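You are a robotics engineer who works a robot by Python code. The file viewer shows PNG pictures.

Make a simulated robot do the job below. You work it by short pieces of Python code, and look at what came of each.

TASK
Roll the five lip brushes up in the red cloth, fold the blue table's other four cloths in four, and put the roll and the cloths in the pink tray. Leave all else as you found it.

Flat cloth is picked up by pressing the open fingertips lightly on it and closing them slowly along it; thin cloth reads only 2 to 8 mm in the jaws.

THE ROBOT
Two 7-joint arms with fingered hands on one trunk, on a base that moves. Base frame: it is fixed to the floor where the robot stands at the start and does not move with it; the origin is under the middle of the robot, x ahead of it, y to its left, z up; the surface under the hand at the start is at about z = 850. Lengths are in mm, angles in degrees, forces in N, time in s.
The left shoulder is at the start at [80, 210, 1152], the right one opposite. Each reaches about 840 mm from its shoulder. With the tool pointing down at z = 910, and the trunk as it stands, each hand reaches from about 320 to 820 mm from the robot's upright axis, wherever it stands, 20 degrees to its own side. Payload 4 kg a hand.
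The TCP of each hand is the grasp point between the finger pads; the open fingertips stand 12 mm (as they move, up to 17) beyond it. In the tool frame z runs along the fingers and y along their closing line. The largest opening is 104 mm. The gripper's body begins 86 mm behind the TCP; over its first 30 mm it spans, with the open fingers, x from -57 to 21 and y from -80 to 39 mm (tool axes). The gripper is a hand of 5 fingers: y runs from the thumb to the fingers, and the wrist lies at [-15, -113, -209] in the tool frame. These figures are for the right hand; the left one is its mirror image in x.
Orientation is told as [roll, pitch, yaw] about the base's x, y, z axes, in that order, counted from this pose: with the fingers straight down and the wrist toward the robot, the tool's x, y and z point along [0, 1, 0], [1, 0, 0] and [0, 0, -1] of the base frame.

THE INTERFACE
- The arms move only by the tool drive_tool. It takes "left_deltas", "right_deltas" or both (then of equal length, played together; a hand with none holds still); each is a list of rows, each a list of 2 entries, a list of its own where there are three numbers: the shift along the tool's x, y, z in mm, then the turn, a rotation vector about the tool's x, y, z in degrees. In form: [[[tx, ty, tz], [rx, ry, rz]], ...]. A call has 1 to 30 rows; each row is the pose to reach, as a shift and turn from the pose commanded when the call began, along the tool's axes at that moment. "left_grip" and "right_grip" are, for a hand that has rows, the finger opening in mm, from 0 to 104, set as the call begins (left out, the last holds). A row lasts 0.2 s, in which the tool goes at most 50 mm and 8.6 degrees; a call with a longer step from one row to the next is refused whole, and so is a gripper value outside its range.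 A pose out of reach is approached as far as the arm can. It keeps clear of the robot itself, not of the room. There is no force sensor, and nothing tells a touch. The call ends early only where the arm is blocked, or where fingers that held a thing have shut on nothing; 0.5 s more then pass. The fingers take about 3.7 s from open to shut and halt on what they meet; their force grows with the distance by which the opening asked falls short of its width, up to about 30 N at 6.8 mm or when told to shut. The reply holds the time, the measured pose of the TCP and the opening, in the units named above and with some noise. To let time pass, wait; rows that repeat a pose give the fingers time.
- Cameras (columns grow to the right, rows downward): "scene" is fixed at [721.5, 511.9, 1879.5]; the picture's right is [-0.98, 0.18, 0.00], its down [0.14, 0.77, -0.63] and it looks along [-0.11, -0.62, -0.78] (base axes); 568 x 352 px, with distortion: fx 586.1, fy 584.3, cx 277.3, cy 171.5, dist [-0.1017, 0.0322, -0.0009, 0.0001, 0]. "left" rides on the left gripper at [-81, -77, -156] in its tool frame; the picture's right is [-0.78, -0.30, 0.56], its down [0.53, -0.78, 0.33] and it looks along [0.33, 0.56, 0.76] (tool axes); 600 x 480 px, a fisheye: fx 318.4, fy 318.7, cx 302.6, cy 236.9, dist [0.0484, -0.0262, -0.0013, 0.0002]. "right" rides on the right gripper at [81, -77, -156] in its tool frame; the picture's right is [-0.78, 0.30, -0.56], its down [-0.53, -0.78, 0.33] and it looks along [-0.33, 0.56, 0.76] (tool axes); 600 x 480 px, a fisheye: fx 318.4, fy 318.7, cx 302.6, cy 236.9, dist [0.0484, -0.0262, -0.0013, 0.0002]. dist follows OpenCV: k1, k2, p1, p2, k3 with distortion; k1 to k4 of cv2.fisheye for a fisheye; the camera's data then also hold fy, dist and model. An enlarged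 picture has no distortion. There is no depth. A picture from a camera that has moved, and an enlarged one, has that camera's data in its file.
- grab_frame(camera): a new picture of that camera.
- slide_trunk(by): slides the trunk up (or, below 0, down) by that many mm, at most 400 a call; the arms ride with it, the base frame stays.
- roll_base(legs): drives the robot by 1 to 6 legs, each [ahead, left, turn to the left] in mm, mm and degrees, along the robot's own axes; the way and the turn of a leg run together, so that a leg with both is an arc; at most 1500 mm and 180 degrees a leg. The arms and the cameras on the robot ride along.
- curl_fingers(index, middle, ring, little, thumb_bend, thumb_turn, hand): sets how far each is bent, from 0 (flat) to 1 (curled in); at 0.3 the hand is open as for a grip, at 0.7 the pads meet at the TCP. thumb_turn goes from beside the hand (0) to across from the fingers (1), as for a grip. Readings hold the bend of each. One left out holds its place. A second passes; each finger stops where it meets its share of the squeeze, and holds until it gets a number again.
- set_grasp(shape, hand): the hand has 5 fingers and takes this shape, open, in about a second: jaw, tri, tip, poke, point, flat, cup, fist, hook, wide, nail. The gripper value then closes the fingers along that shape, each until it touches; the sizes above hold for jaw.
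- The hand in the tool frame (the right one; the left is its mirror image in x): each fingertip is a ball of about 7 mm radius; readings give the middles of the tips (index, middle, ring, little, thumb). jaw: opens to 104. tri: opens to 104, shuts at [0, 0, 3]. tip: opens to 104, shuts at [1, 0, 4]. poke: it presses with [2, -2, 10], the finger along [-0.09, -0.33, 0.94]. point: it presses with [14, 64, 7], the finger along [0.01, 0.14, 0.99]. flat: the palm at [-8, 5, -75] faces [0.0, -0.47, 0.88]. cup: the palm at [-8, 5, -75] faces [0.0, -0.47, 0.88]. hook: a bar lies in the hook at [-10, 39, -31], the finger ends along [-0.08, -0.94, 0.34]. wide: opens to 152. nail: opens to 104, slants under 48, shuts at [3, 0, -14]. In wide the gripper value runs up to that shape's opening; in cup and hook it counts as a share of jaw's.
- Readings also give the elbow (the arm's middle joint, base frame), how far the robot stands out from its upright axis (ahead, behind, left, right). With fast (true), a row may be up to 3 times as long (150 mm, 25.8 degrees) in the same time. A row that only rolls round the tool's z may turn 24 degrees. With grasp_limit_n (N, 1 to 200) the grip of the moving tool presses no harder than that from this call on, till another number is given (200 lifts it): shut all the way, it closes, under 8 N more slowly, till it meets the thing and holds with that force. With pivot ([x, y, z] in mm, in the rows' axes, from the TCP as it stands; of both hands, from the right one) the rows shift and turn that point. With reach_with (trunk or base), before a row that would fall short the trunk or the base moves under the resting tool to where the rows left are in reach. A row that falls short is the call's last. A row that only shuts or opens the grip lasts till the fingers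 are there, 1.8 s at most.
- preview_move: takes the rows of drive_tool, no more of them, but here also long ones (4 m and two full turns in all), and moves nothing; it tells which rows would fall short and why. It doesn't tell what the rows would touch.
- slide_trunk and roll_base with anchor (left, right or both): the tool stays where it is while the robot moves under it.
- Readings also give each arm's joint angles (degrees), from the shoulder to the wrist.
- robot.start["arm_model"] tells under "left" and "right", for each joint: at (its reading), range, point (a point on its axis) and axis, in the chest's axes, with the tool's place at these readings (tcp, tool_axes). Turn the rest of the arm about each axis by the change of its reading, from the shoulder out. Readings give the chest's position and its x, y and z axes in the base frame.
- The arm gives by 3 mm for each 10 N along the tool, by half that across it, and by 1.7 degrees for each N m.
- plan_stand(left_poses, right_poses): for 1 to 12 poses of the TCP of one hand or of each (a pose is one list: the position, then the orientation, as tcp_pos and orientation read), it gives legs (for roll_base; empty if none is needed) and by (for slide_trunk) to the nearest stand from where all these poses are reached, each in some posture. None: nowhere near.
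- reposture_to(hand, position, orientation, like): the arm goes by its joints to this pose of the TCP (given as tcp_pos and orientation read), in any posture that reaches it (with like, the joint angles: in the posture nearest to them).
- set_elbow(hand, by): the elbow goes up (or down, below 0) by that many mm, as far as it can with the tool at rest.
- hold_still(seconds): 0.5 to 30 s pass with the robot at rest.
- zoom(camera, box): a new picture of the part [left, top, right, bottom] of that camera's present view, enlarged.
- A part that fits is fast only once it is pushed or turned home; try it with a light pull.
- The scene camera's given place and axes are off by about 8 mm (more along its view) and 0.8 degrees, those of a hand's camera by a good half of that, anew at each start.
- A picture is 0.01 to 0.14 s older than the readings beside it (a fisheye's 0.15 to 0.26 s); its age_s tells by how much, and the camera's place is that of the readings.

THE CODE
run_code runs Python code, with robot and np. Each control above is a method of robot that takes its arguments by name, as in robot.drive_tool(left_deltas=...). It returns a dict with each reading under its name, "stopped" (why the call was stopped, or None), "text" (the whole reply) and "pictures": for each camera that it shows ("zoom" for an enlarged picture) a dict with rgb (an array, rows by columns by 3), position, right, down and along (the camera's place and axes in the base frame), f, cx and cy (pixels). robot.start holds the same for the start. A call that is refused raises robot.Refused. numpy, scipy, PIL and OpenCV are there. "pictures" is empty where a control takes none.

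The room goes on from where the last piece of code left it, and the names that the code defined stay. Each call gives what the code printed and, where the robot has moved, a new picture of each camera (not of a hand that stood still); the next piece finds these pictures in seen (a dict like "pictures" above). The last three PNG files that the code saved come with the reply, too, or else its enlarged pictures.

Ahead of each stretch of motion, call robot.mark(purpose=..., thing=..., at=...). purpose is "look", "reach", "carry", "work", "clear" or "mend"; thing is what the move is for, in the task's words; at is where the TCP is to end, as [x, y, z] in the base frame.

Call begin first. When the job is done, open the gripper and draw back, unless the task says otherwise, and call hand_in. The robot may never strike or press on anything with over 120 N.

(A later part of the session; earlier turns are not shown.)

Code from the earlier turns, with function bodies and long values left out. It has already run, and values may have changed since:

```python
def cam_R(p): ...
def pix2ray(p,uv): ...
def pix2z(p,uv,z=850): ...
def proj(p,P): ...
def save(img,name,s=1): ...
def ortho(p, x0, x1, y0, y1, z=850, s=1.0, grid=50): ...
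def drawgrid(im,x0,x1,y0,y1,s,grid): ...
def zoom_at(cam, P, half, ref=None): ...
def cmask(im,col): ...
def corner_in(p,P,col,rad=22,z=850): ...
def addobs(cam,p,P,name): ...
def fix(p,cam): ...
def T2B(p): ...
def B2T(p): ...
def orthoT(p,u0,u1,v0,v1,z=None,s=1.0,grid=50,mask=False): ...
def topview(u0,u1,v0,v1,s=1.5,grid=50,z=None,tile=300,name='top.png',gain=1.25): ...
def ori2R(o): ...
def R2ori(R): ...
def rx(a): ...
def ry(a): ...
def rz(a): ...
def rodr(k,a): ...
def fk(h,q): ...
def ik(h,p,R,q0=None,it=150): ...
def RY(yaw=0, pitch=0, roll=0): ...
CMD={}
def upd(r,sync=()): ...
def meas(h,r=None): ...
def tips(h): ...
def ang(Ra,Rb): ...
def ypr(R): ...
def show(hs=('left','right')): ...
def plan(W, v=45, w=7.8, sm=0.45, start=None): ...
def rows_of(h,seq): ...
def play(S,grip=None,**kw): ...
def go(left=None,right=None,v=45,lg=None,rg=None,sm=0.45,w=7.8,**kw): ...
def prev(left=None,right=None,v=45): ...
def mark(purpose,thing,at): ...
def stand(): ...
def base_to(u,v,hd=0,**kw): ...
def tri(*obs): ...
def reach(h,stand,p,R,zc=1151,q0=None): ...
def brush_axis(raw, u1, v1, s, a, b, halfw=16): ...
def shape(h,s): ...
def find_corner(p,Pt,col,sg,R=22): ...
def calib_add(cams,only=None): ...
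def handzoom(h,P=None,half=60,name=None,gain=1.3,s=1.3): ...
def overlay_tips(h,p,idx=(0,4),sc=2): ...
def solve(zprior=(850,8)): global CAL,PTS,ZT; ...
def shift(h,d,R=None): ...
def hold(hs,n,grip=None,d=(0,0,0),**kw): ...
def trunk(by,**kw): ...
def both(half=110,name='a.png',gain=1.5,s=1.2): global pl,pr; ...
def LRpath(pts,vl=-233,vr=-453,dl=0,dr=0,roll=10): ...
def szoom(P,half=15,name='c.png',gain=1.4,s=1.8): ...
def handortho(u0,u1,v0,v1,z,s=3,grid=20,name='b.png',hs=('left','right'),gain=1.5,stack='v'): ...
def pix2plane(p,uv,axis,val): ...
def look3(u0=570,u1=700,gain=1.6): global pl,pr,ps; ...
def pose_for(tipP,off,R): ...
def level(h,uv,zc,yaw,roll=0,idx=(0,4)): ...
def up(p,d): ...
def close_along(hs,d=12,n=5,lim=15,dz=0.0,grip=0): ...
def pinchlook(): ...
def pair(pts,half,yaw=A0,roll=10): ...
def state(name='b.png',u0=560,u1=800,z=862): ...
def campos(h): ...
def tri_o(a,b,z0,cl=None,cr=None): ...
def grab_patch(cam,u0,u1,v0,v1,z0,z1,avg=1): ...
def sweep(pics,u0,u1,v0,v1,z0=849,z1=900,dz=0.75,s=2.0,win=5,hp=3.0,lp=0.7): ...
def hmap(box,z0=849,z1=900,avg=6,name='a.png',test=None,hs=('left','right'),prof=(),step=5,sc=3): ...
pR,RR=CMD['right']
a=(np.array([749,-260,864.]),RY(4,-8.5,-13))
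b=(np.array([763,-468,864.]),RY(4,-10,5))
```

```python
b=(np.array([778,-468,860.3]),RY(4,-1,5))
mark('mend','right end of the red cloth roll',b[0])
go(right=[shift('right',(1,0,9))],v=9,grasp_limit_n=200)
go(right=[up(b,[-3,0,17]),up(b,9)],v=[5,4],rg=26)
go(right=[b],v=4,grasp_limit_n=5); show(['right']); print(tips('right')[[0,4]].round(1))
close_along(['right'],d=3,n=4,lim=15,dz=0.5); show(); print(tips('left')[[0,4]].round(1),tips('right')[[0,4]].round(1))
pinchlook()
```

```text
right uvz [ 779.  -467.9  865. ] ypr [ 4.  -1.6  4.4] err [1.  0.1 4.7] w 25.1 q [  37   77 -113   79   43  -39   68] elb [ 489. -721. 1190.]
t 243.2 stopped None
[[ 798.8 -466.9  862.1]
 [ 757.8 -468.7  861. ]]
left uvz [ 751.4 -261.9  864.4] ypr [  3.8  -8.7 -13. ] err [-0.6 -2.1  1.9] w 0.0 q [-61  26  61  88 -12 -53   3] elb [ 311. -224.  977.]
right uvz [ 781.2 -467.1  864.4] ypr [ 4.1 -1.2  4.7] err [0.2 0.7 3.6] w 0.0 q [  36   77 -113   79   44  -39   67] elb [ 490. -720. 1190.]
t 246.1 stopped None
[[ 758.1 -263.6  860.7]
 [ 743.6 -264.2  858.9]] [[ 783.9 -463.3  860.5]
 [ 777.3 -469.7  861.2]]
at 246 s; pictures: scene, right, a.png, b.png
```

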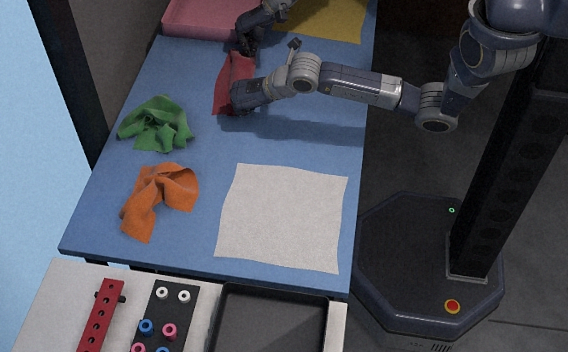

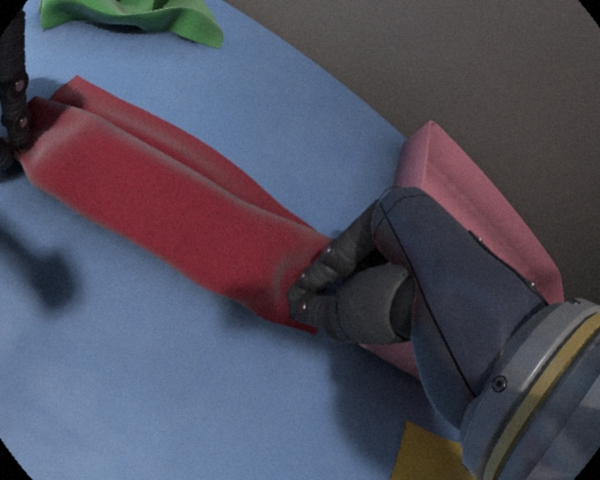

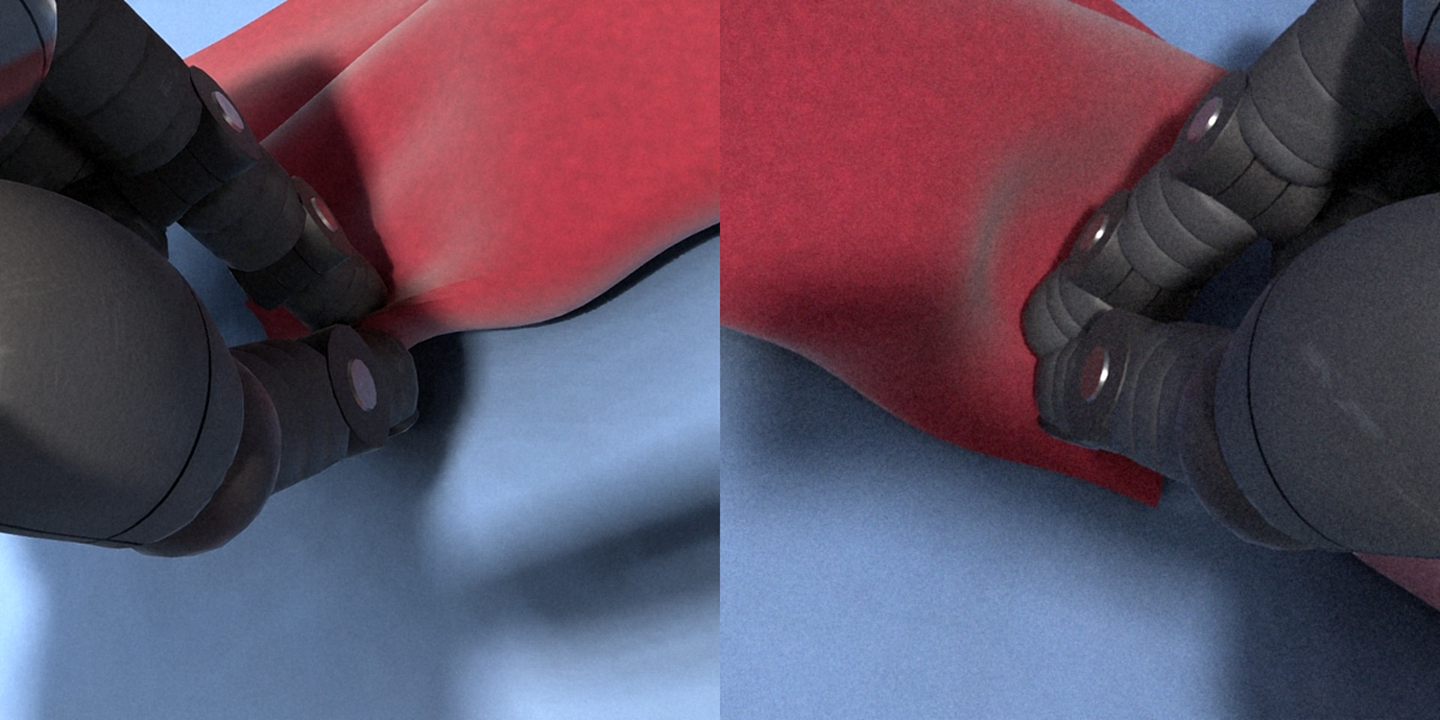

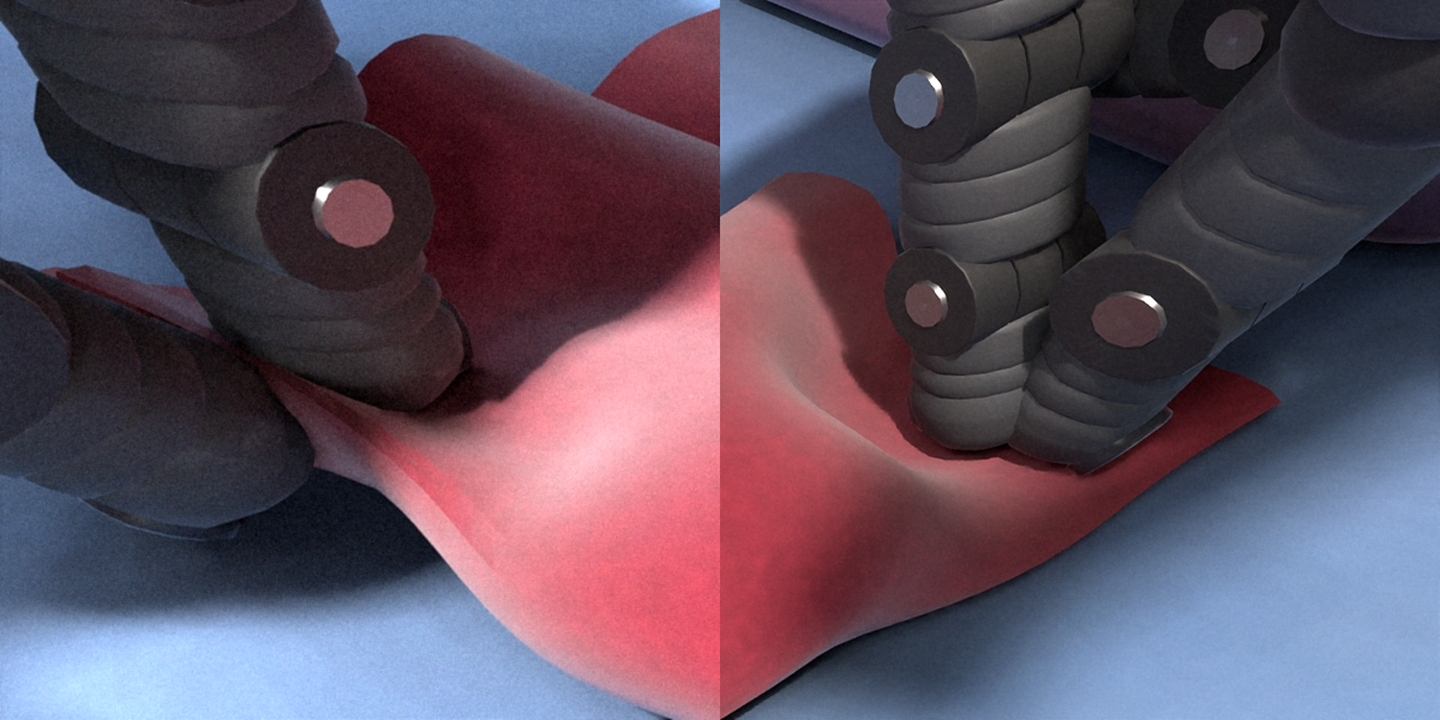

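```python
go(right=[shift('right',(0,0,14))],v=10,grasp_limit_n=200)
go(right=[((766,-466,888),RY(4,-11,6))],v=4,rg=28); show(['right'])
handortho(720,850,-500,-400,860,s=5,grid=10,name='b.png',stack='h')
handzoom('left',[(740,-430,850),(840,-430,850),(740,-495,850),(840,-495,880)],5,'c.png',gain=1.6)
```

```text
right uvz [ 766.1 -465.5  888.9] ypr [  3.8 -11.1   6.1] err [0.1 0.5 0.9] w 26.4 q [  45   72 -111   90   22  -41   79] elb [ 454. -747. 1164.]
t 249.2 stopped None
at 249 s; pictures: scene, right, b.png, c.png
```

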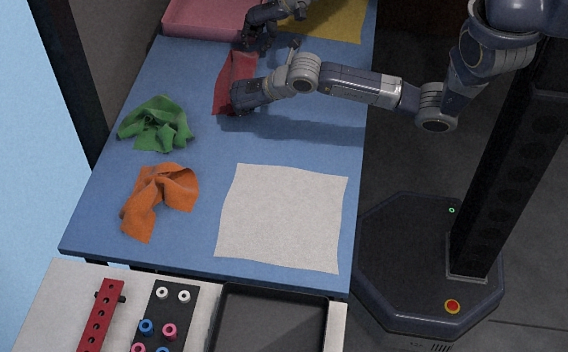

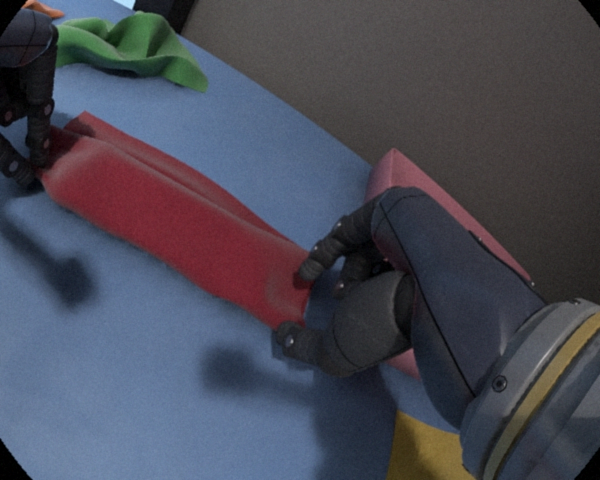

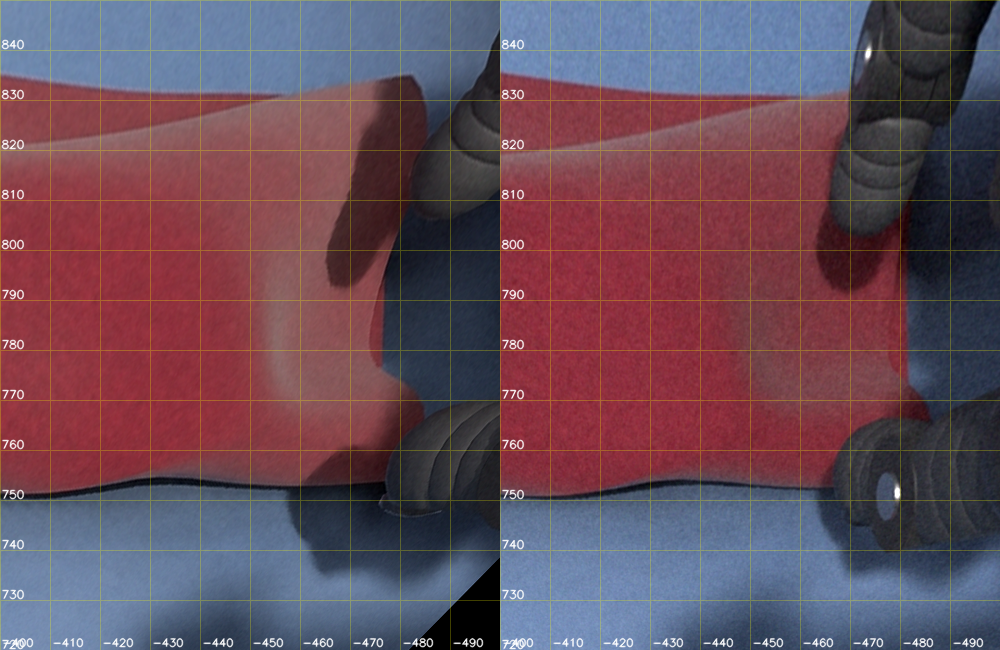

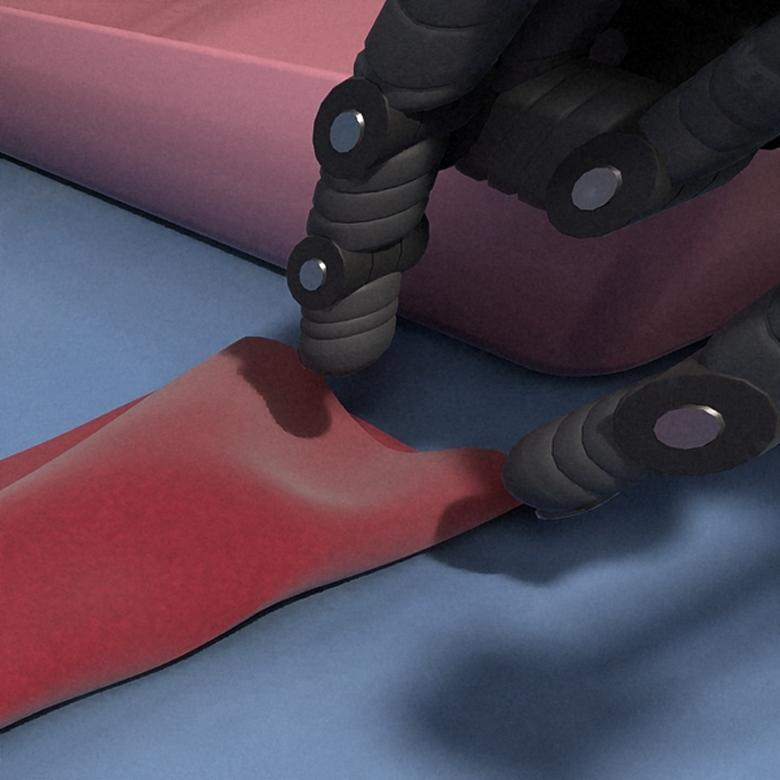

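```python
b=(np.array([764,-465,863.0]),RY(4,-10,6))
mark('mend','right end of the red cloth roll',b[0])
go(right=[up(b,8),b],v=[10,4],grasp_limit_n=5); show(['right']); print(tips('right')[[0,4]].round(1))
close_along(['right'],d=14,n=4,lim=15,dz=0.0); show(); print(tips('right')[[0,4]].round(1))
pinchlook()
```

```text
right uvz [ 763.4 -464.2  865.6] ypr [  3.9 -10.1   6.3] err [-0.6  0.8  2.6] w 30.0 q [  44   69 -112   87   20  -40   80] elb [ 455. -742. 1153.]
t 250.6 stopped None
[[ 785.5 -462.5  865.5]
 [ 742.8 -465.2  858.4]]
left uvz [ 751.4 -261.9  864.3] ypr [  3.8  -8.7 -13. ] err [-0.6 -2.1  1.8] w 0.0 q [-61  26  61  88 -12 -54   3] elb [ 312. -225.  977.]
right uvz [ 777.4 -463.5  865.4] ypr [  3.9 -10.2   6.1] err [-0.6  0.6  2.4] w 0.0 q [  42   70 -111   84   22  -38   78] elb [ 462. -735. 1155.]
t 252.1 stopped None
[[ 781.9 -461.4  862.8]
 [ 767.1 -463.2  859.8]]
at 253 s; pictures: scene, right, a.png, b.png
```

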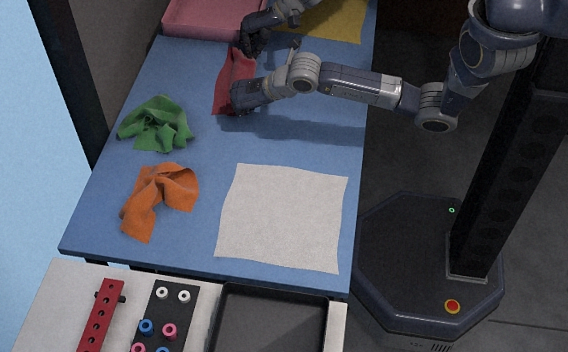

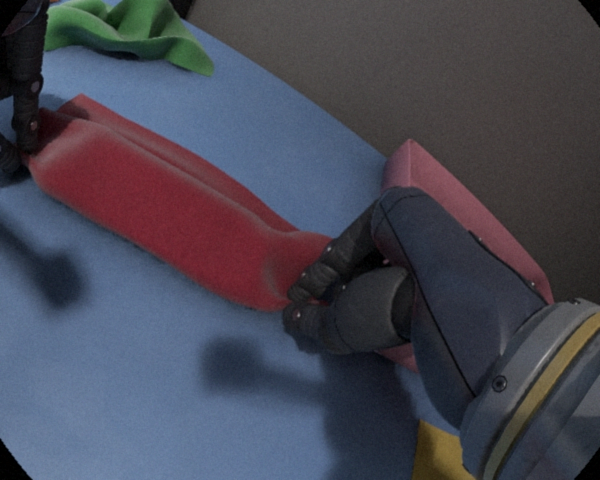

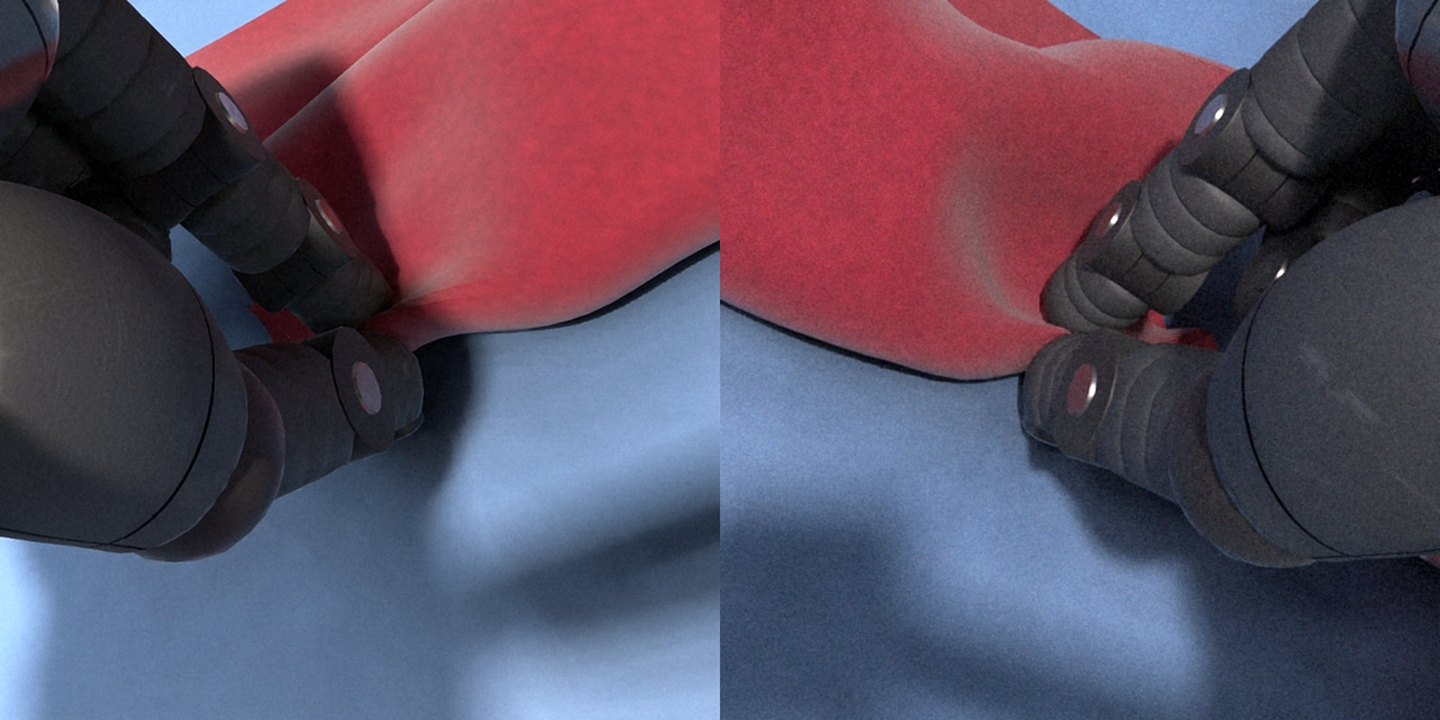

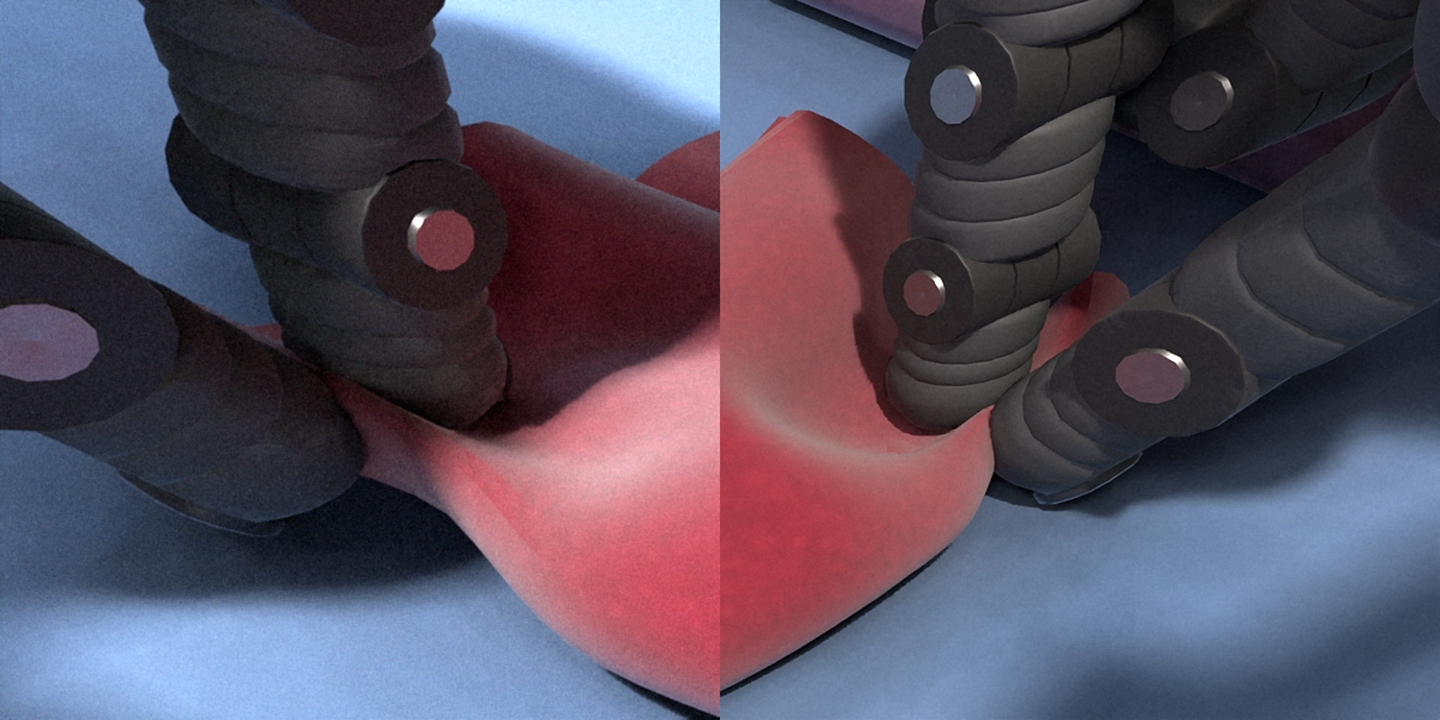

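```python
mark('work','roll the red cloth round the lip brushes',(808,-466,912))
go([((755,-259,880),RY(4,-6,-13)),((768,-258,902),RY(4,0,-13)),((787,-257,913),RY(4,6,-13))],
   [((779,-465,880),RY(4,-7,6)),((789,-466,902),RY(4,-1,6)),((806,-466,913),RY(4,5,6))],v=7); show()
both(130)
szoom([(730,-220,850),(860,-220,850),(730,-330,850),(860,-330,915)],10,'c.png')
```

```text
left uvz [ 786.3 -258.9  911.8] ypr [  3.8   5.9 -12.7] err [-0.7 -1.9 -1.2] w 0.0 q [-44  46  55  76 -23 -74  -2] elb [ 407. -268. 1036.]
right uvz [ 805.9 -465.3  913.7] ypr [3.9 4.9 6. ] err [-0.1  0.7  0.7] w 0.0 q [  32   86 -110   72   70  -42   52] elb [ 510. -705. 1238.]
t 256.2 stopped None
at 256 s; pictures: scene, right, left, a.png, c.png
```

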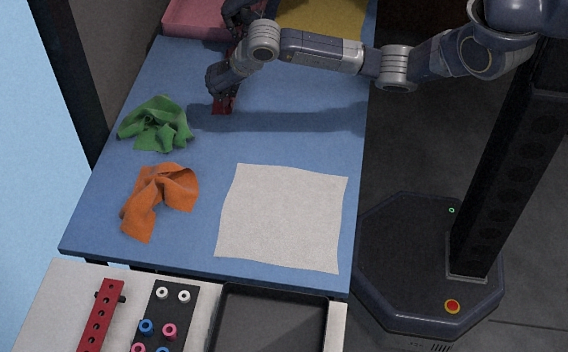

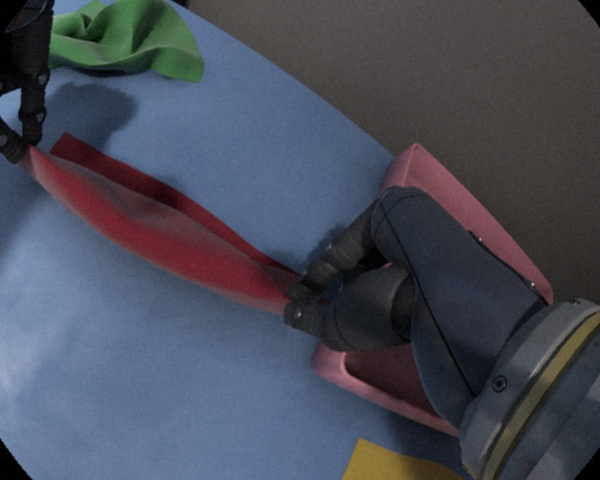

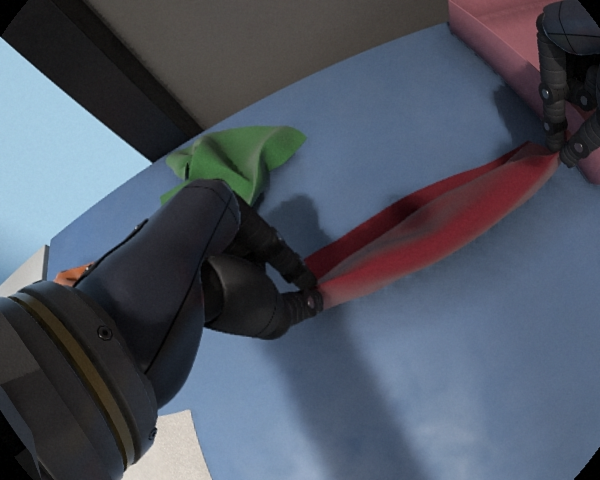

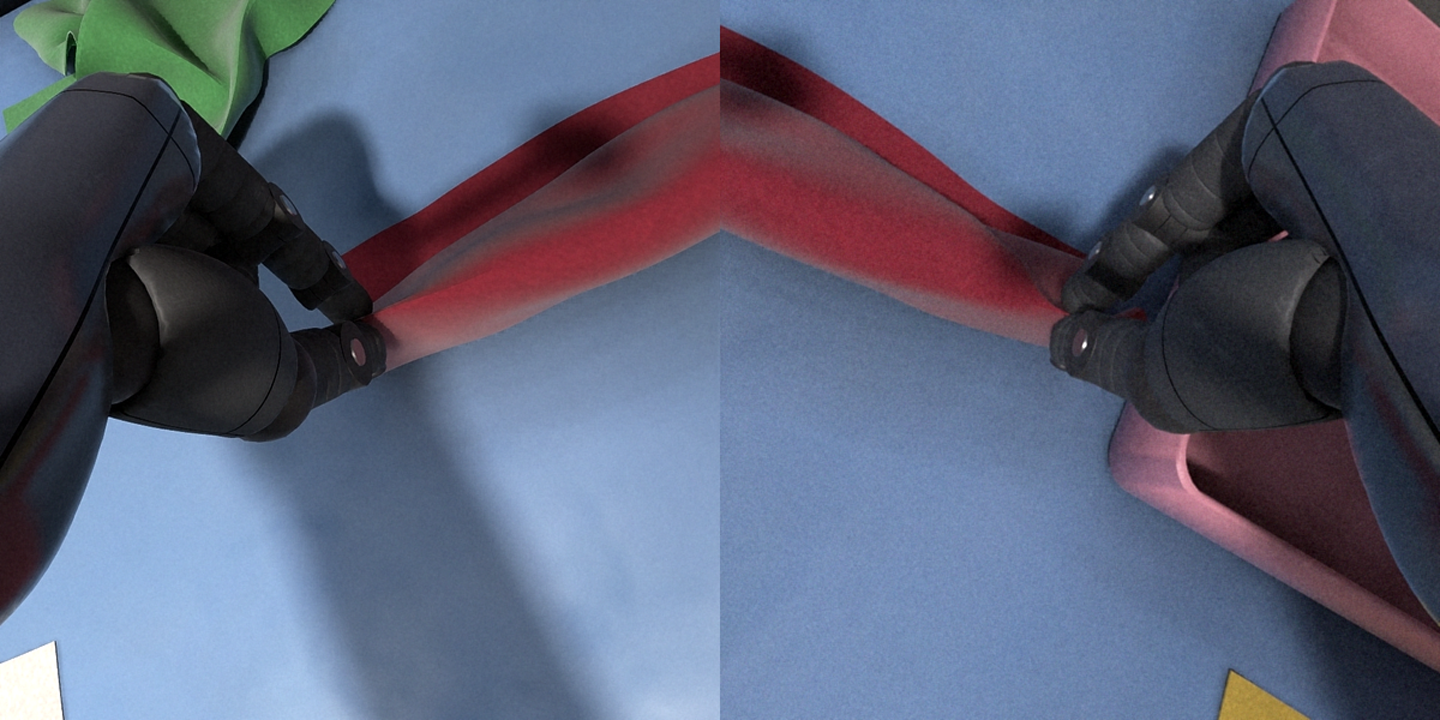

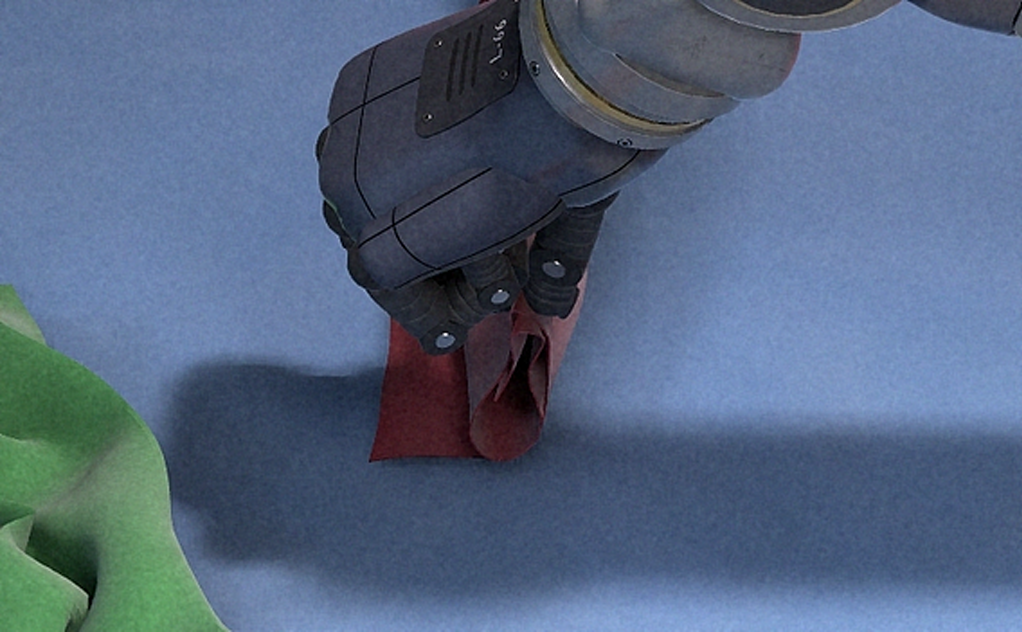

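```python
L=[((810,-257,907),RY(4,11,-13)),((828,-257,891),RY(4,15,-13)),((835,-257,873),RY(4,17,-13))]
R=[((827,-466,907),RY(4,10,6)),((845,-466,891),RY(4,13,6)),((851,-466,873),RY(4,15,6))]
prev(L,R)
mark('work','roll the red cloth round the lip brushes',R[-1][0])
go(L,R,v=7); show()
both(130)
szoom([(760,-220,850),(890,-220,850),(760,-330,850),(890,-330,915)],10,'c.png')
```

```text
every row is in reach
left fingertips at the last pose, as now bent (base frame): [[700.0, -532.0, 866.0], [714.0, -511.0, 926.0], [719.0, -495.0, 930.0], [722.0, -483.0, 932.0], [688.0, -527.0, 872.0]]
right fingertips at the last pose, as now bent (base frame): [[644.0, -728.0, 868.0], [649.0, -747.0, 929.0], [643.0, -763.0, 935.0], [640.0, -774.0, 939.0], [631.0, -726.0, 871.0]]
left uvz [ 834.6 -258.7  872.1] ypr [  3.6  16.8 -13. ] err [-0.4 -1.7 -0.9] w 0.0 q [-28  58  51  45 -30 -70   2] elb [ 480. -242. 1083.]
right uvz [ 851.2 -465.6  873.7] ypr [ 4.1 14.8  6.1] err [0.2 0.4 0.7] w 0.0 q [  18   78 -104   41   89  -50   24] elb [ 540. -639. 1197.]
t 258.9 stopped None
at 259 s; pictures: scene, right, left, a.png, c.png
```

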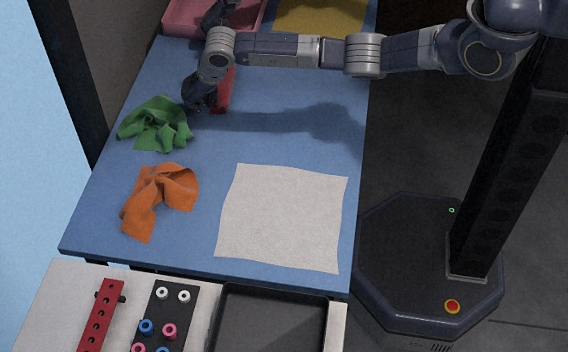

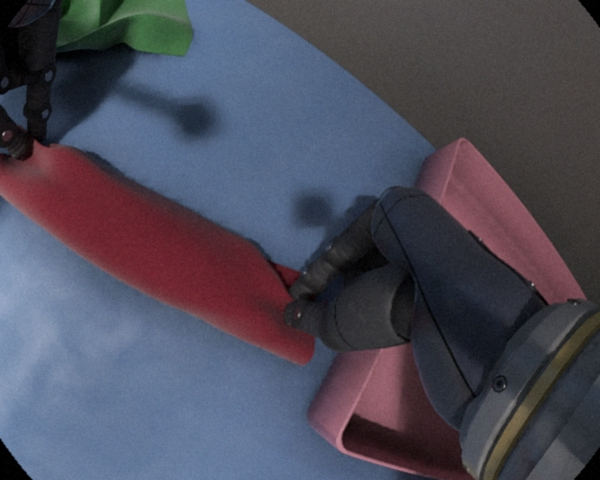

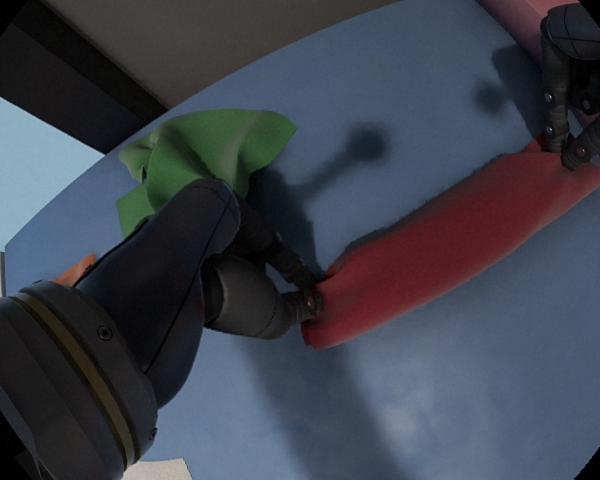

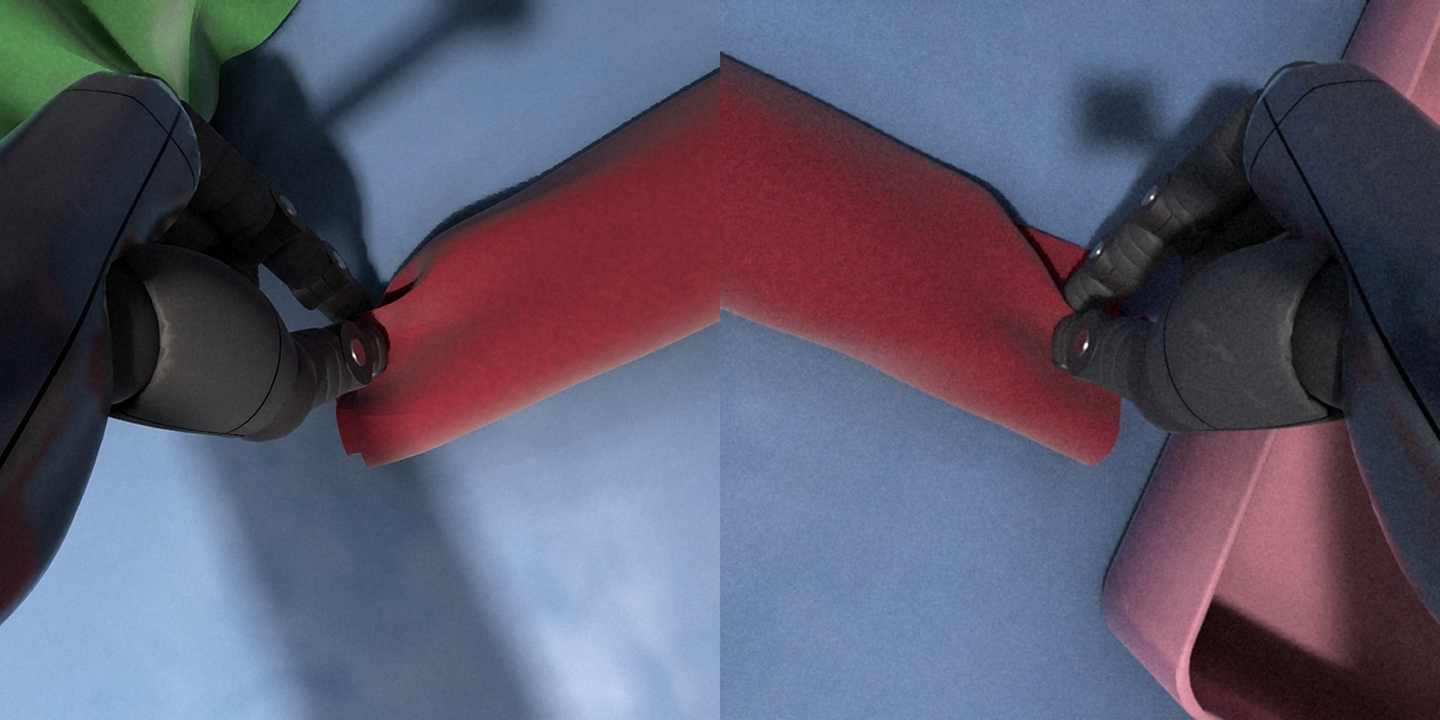

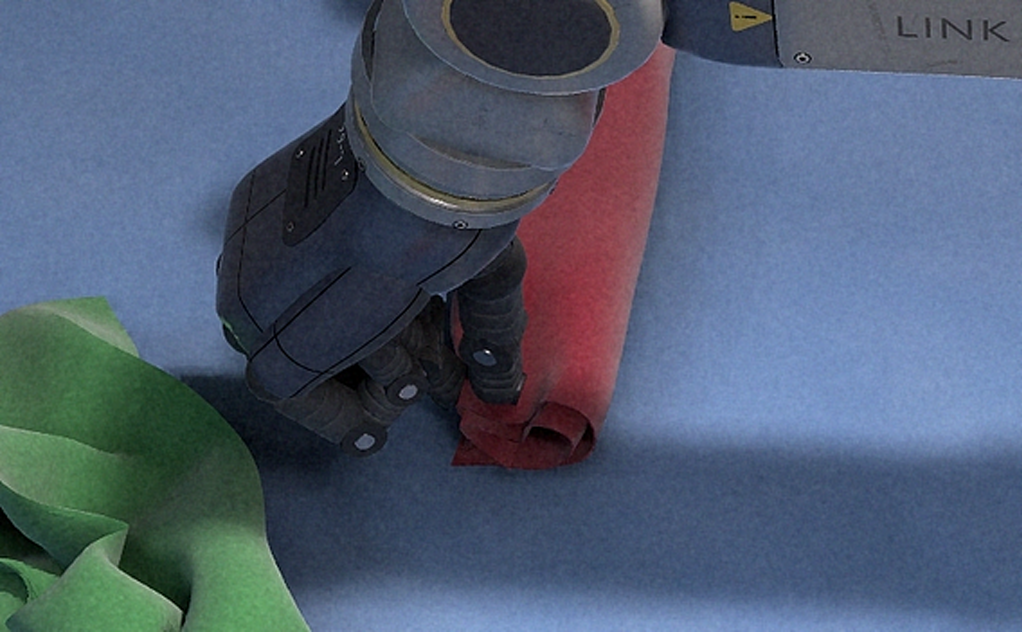

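```python
mark('clear','red cloth roll',(628,-262,950))
hold(['left','right'],4,30,d=(10,0,9),grasp_limit_n=200)
go([shift('left',(2,0,22)),((780,-200,950),RY(2,8,-11)),((625,-37,945),RY(0,0.5,-10))],
   [shift('right',(2,0,22)),((790,-415,950),RY(2,7,8)),((628,-262,945),RY(0,-1,10))],v=[14,35,42]); show()
topview(740,900,-540,-200,s=3,grid=20,name='top.png')
szoom([(760,-220,850),(890,-220,850),(760,-330,850),(890,-330,880)],10,'c.png')
```

```text
left uvz [624.7 -38.4 944.5] ypr [-0.1  0.5 -9.7] err [-0.3 -1.4 -0.5] w 29.1 q [ -32   29   72  115    3 -102  -39] elb [ 376. -200.  985.]
right uvz [ 628.3 -261.9  944.6] ypr [ 0.1 -0.8  9.8] err [ 0.3  0.1 -0.4] w 29.1 q [   8   87 -110  103   41  -71  113] elb [ 560. -593. 1244.]
t 264.3 stopped None
at 264 s; pictures: scene, right, left, top.png, c.png
```

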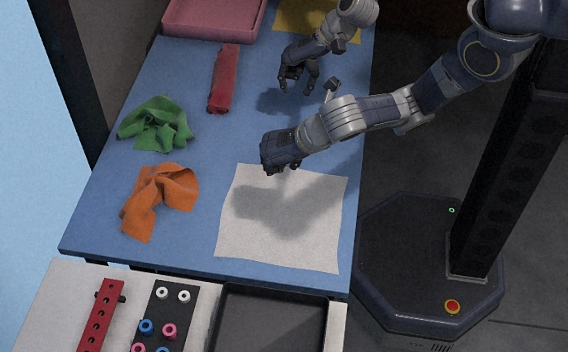

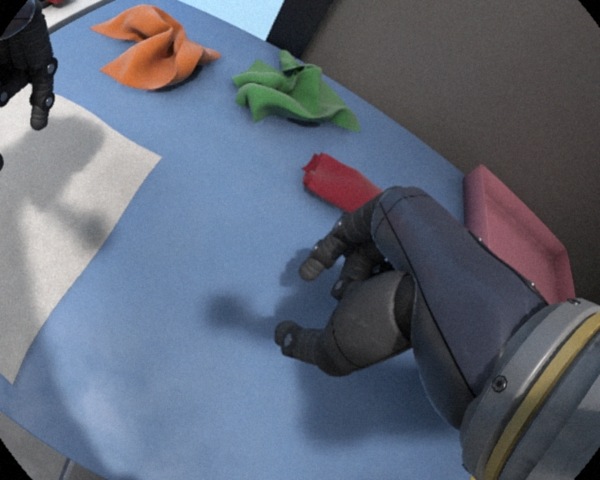

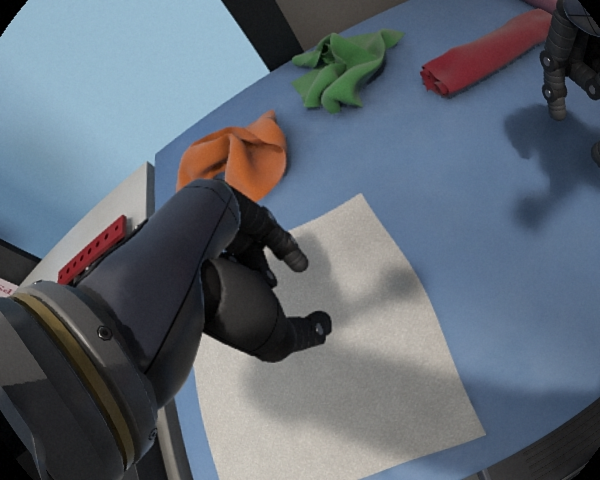

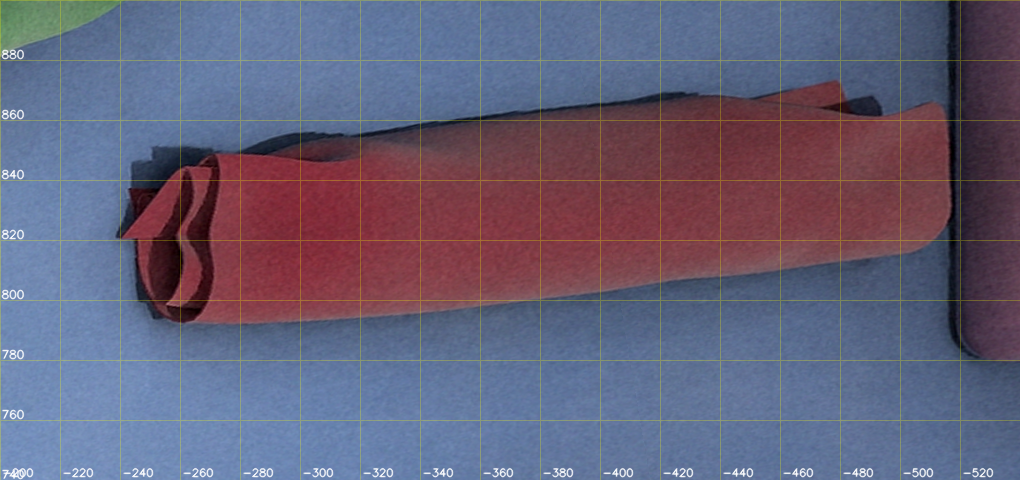

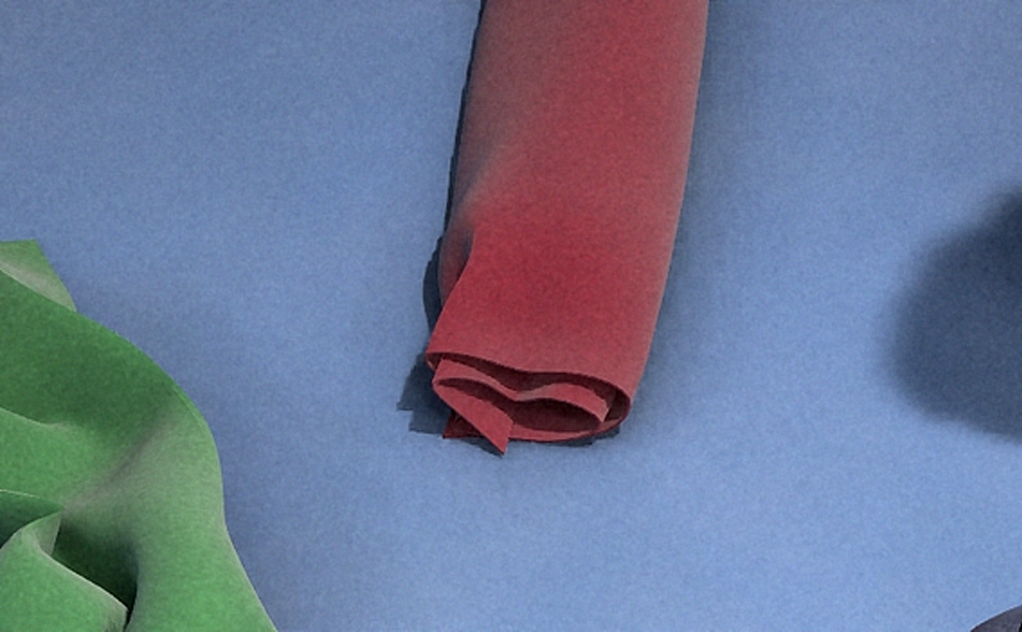

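```python
print(robot.start['arm_model']['left']['range'],robot.start['arm_model']['right']['range'])
def chk(st,zc,items):
    for h,p,R in items:
        q,e,pts=reach(h,st,p,R,zc); print(h,np.round(p),np.round(q),round(e,1),'elb',pts[3].round(0))
for st,zc in (((170,-150,0),1252),((140,-120,0),1252)):
    print(st,zc)
    chk(st,zc,[('left',(610,133,859),RY(0,0,-10)),('right',(610,-92,859),RY(0,0,10)),
       ('left',(700,115,1000),RY(0,0,-10)),('right',(700,-110,1000),RY(0,0,10)),
       ('left',(580,115,875),RY(0,-30,-10)),('right',(580,-110,875),RY(0,-30,10)),
       ('right',(640,0,860),RY(90,0,0)),('right',(640,100,1000),RY(90,0,0)),('right',(640,0,875),RY(90,-30,0)),
       ('left',(640,0,860),RY(-90,0,0)),('left',(640,0,875),RY(-90,-30,0))])
```

```text
[[-107.0, 107.0], [-66.0, 124.0], [-147.0, 147.0], [2.0, 147.0], [-164.0, 164.0], [-115.0, 115.0], [-172.0, 172.0]] [[-107.0, 107.0], [-66.0, 124.0], [-147.0, 147.0], [2.0, 147.0], [-164.0, 164.0], [-115.0, 115.0], [-172.0, 172.0]]
(170, -150, 0) 1252
left [610 133 859] [-48.  14.  84. 105.  16. -82. -35.] 0.0 elb [284.  -2. 960.]
right [610 -92 859] [ 14.  27. -74.  95.  -3. -77.  68.] 0.0 elb [ 378. -408.  984.]
left [ 700  115 1000] [-31.  59.  73. 100. -24. -96. -48.] 0.0 elb [ 461.  -83. 1091.]
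right [ 700 -110 1000] [ 12.  60. -69.  91.  28. -86.  68.] 0.0 elb [ 499. -428. 1097.]
left [580 115 875] [-52. -49.  41. 111.  -6.  -7.  48.] 0.0 elb [  98.  241. 1066.]
right [ 580 -110  875] [  74.   12. -139.  101.  -55.  -61.   83.] 0.2 elb [ 261. -435.  962.]
right [640   0 860] [ -2.  55. -69.  58.  74. -58. -43.] 0.0 elb [ 493. -367. 1073.]
right [ 640  100 1000] [-19.  73. -63.  48.  78. -66. -32.] 0.0 elb [ 527. -281. 1158.]
right [640   0 875] [  9.  40. -61.  60. 100. -51. -79.] 0.0 elb [ 433. -405. 1017.]
left [640   0 860] [ -24.   35.   50.   77.    9. -113. -104.] 0.0 elb [ 394.  -19. 1000.]
left [640   0 875] [   8.   30.   20.   61.   55. -113. -101.] 0.1 elb [384.  73. 982.]
(140, -120, 0) 1252
left [610 133 859] [-49.  21.  82. 102.   8. -80. -34.] 0.0 elb [277.  -1. 971.]
right [610 -92 859] [ 20.  29. -74.  94.   2. -74.  63.] 0.0 elb [ 350. -395.  989.]
left [ 700  115 1000] [-33.  60.  71.  95. -26. -91. -42.] 0.0 elb [ 426.  -64. 1095.]
right [ 700 -110 1000] [ 16.  60. -67.  88.  30. -82.  62.] 0.0 elb [ 465. -415. 1098.]
left [580 115 875] [-58. -42.  43. 110.  -8. -14.  48.] 0.0 elb [  98.  262. 1037.]
right [ 580 -110  875] [  77.   15. -135.  102.  -50.  -55.   80.] 0.3 elb [ 229. -419.  966.]
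right [640   0 860] [  0.  56. -67.  54.  78. -60. -50.] 0.0 elb [ 466. -347. 1078.]
right [ 640  100 1000] [-16.  74. -62.  46.  80. -67. -37.] 0.0 elb [ 502. -267. 1159.]
right [640   0 875] [ 10.  43. -58.  54. 103. -56. -84.] 0.0 elb [ 413. -379. 1026.]
left [640   0 860] [ -27.   42.   53.   69.    3. -108. -104.] 0.0 elb [ 385.   -9. 1020.]
left [640   0 875] [  -7.   38.   42.   55.   38. -113. -106.] 0.1 elb [ 391.   59. 1005.]
at 264 s; pictures: none, as the robot has not moved
```

```python
mark('reach','white cloth',(610,-92,945))
base_to(168,-148,0); show()
print({h:CMD[h][0].round(1) for h in CMD})
handortho(460,760,-130,175,852.5,s=2.2,grid=20,name='b.png',stack='h',gain=1.1)
```

```text
stand (np.float64(170.3), np.float64(-150.9), 0.1) None
left uvz [602.7 137.8 944.6] ypr [ 0.4  0.4 -9.8] err [0. 0. 0.] w 29.1 q [ -32   29   72  115    3 -102  -39] elb [356. -28. 985.]
right uvz [607.8 -85.7 944.7] ypr [ 0.6 -0.8  9.7] err [0. 0. 0.] w 29.1 q [   8   87 -110  103   41  -71  113] elb [ 542. -419. 1244.]
t 266.3 stopped None
{'left': array([602.7, 137.8, 944.6]), 'right': array([607.8, -85.7, 944.7])}
at 266 s; pictures: scene, right, left, b.png
```

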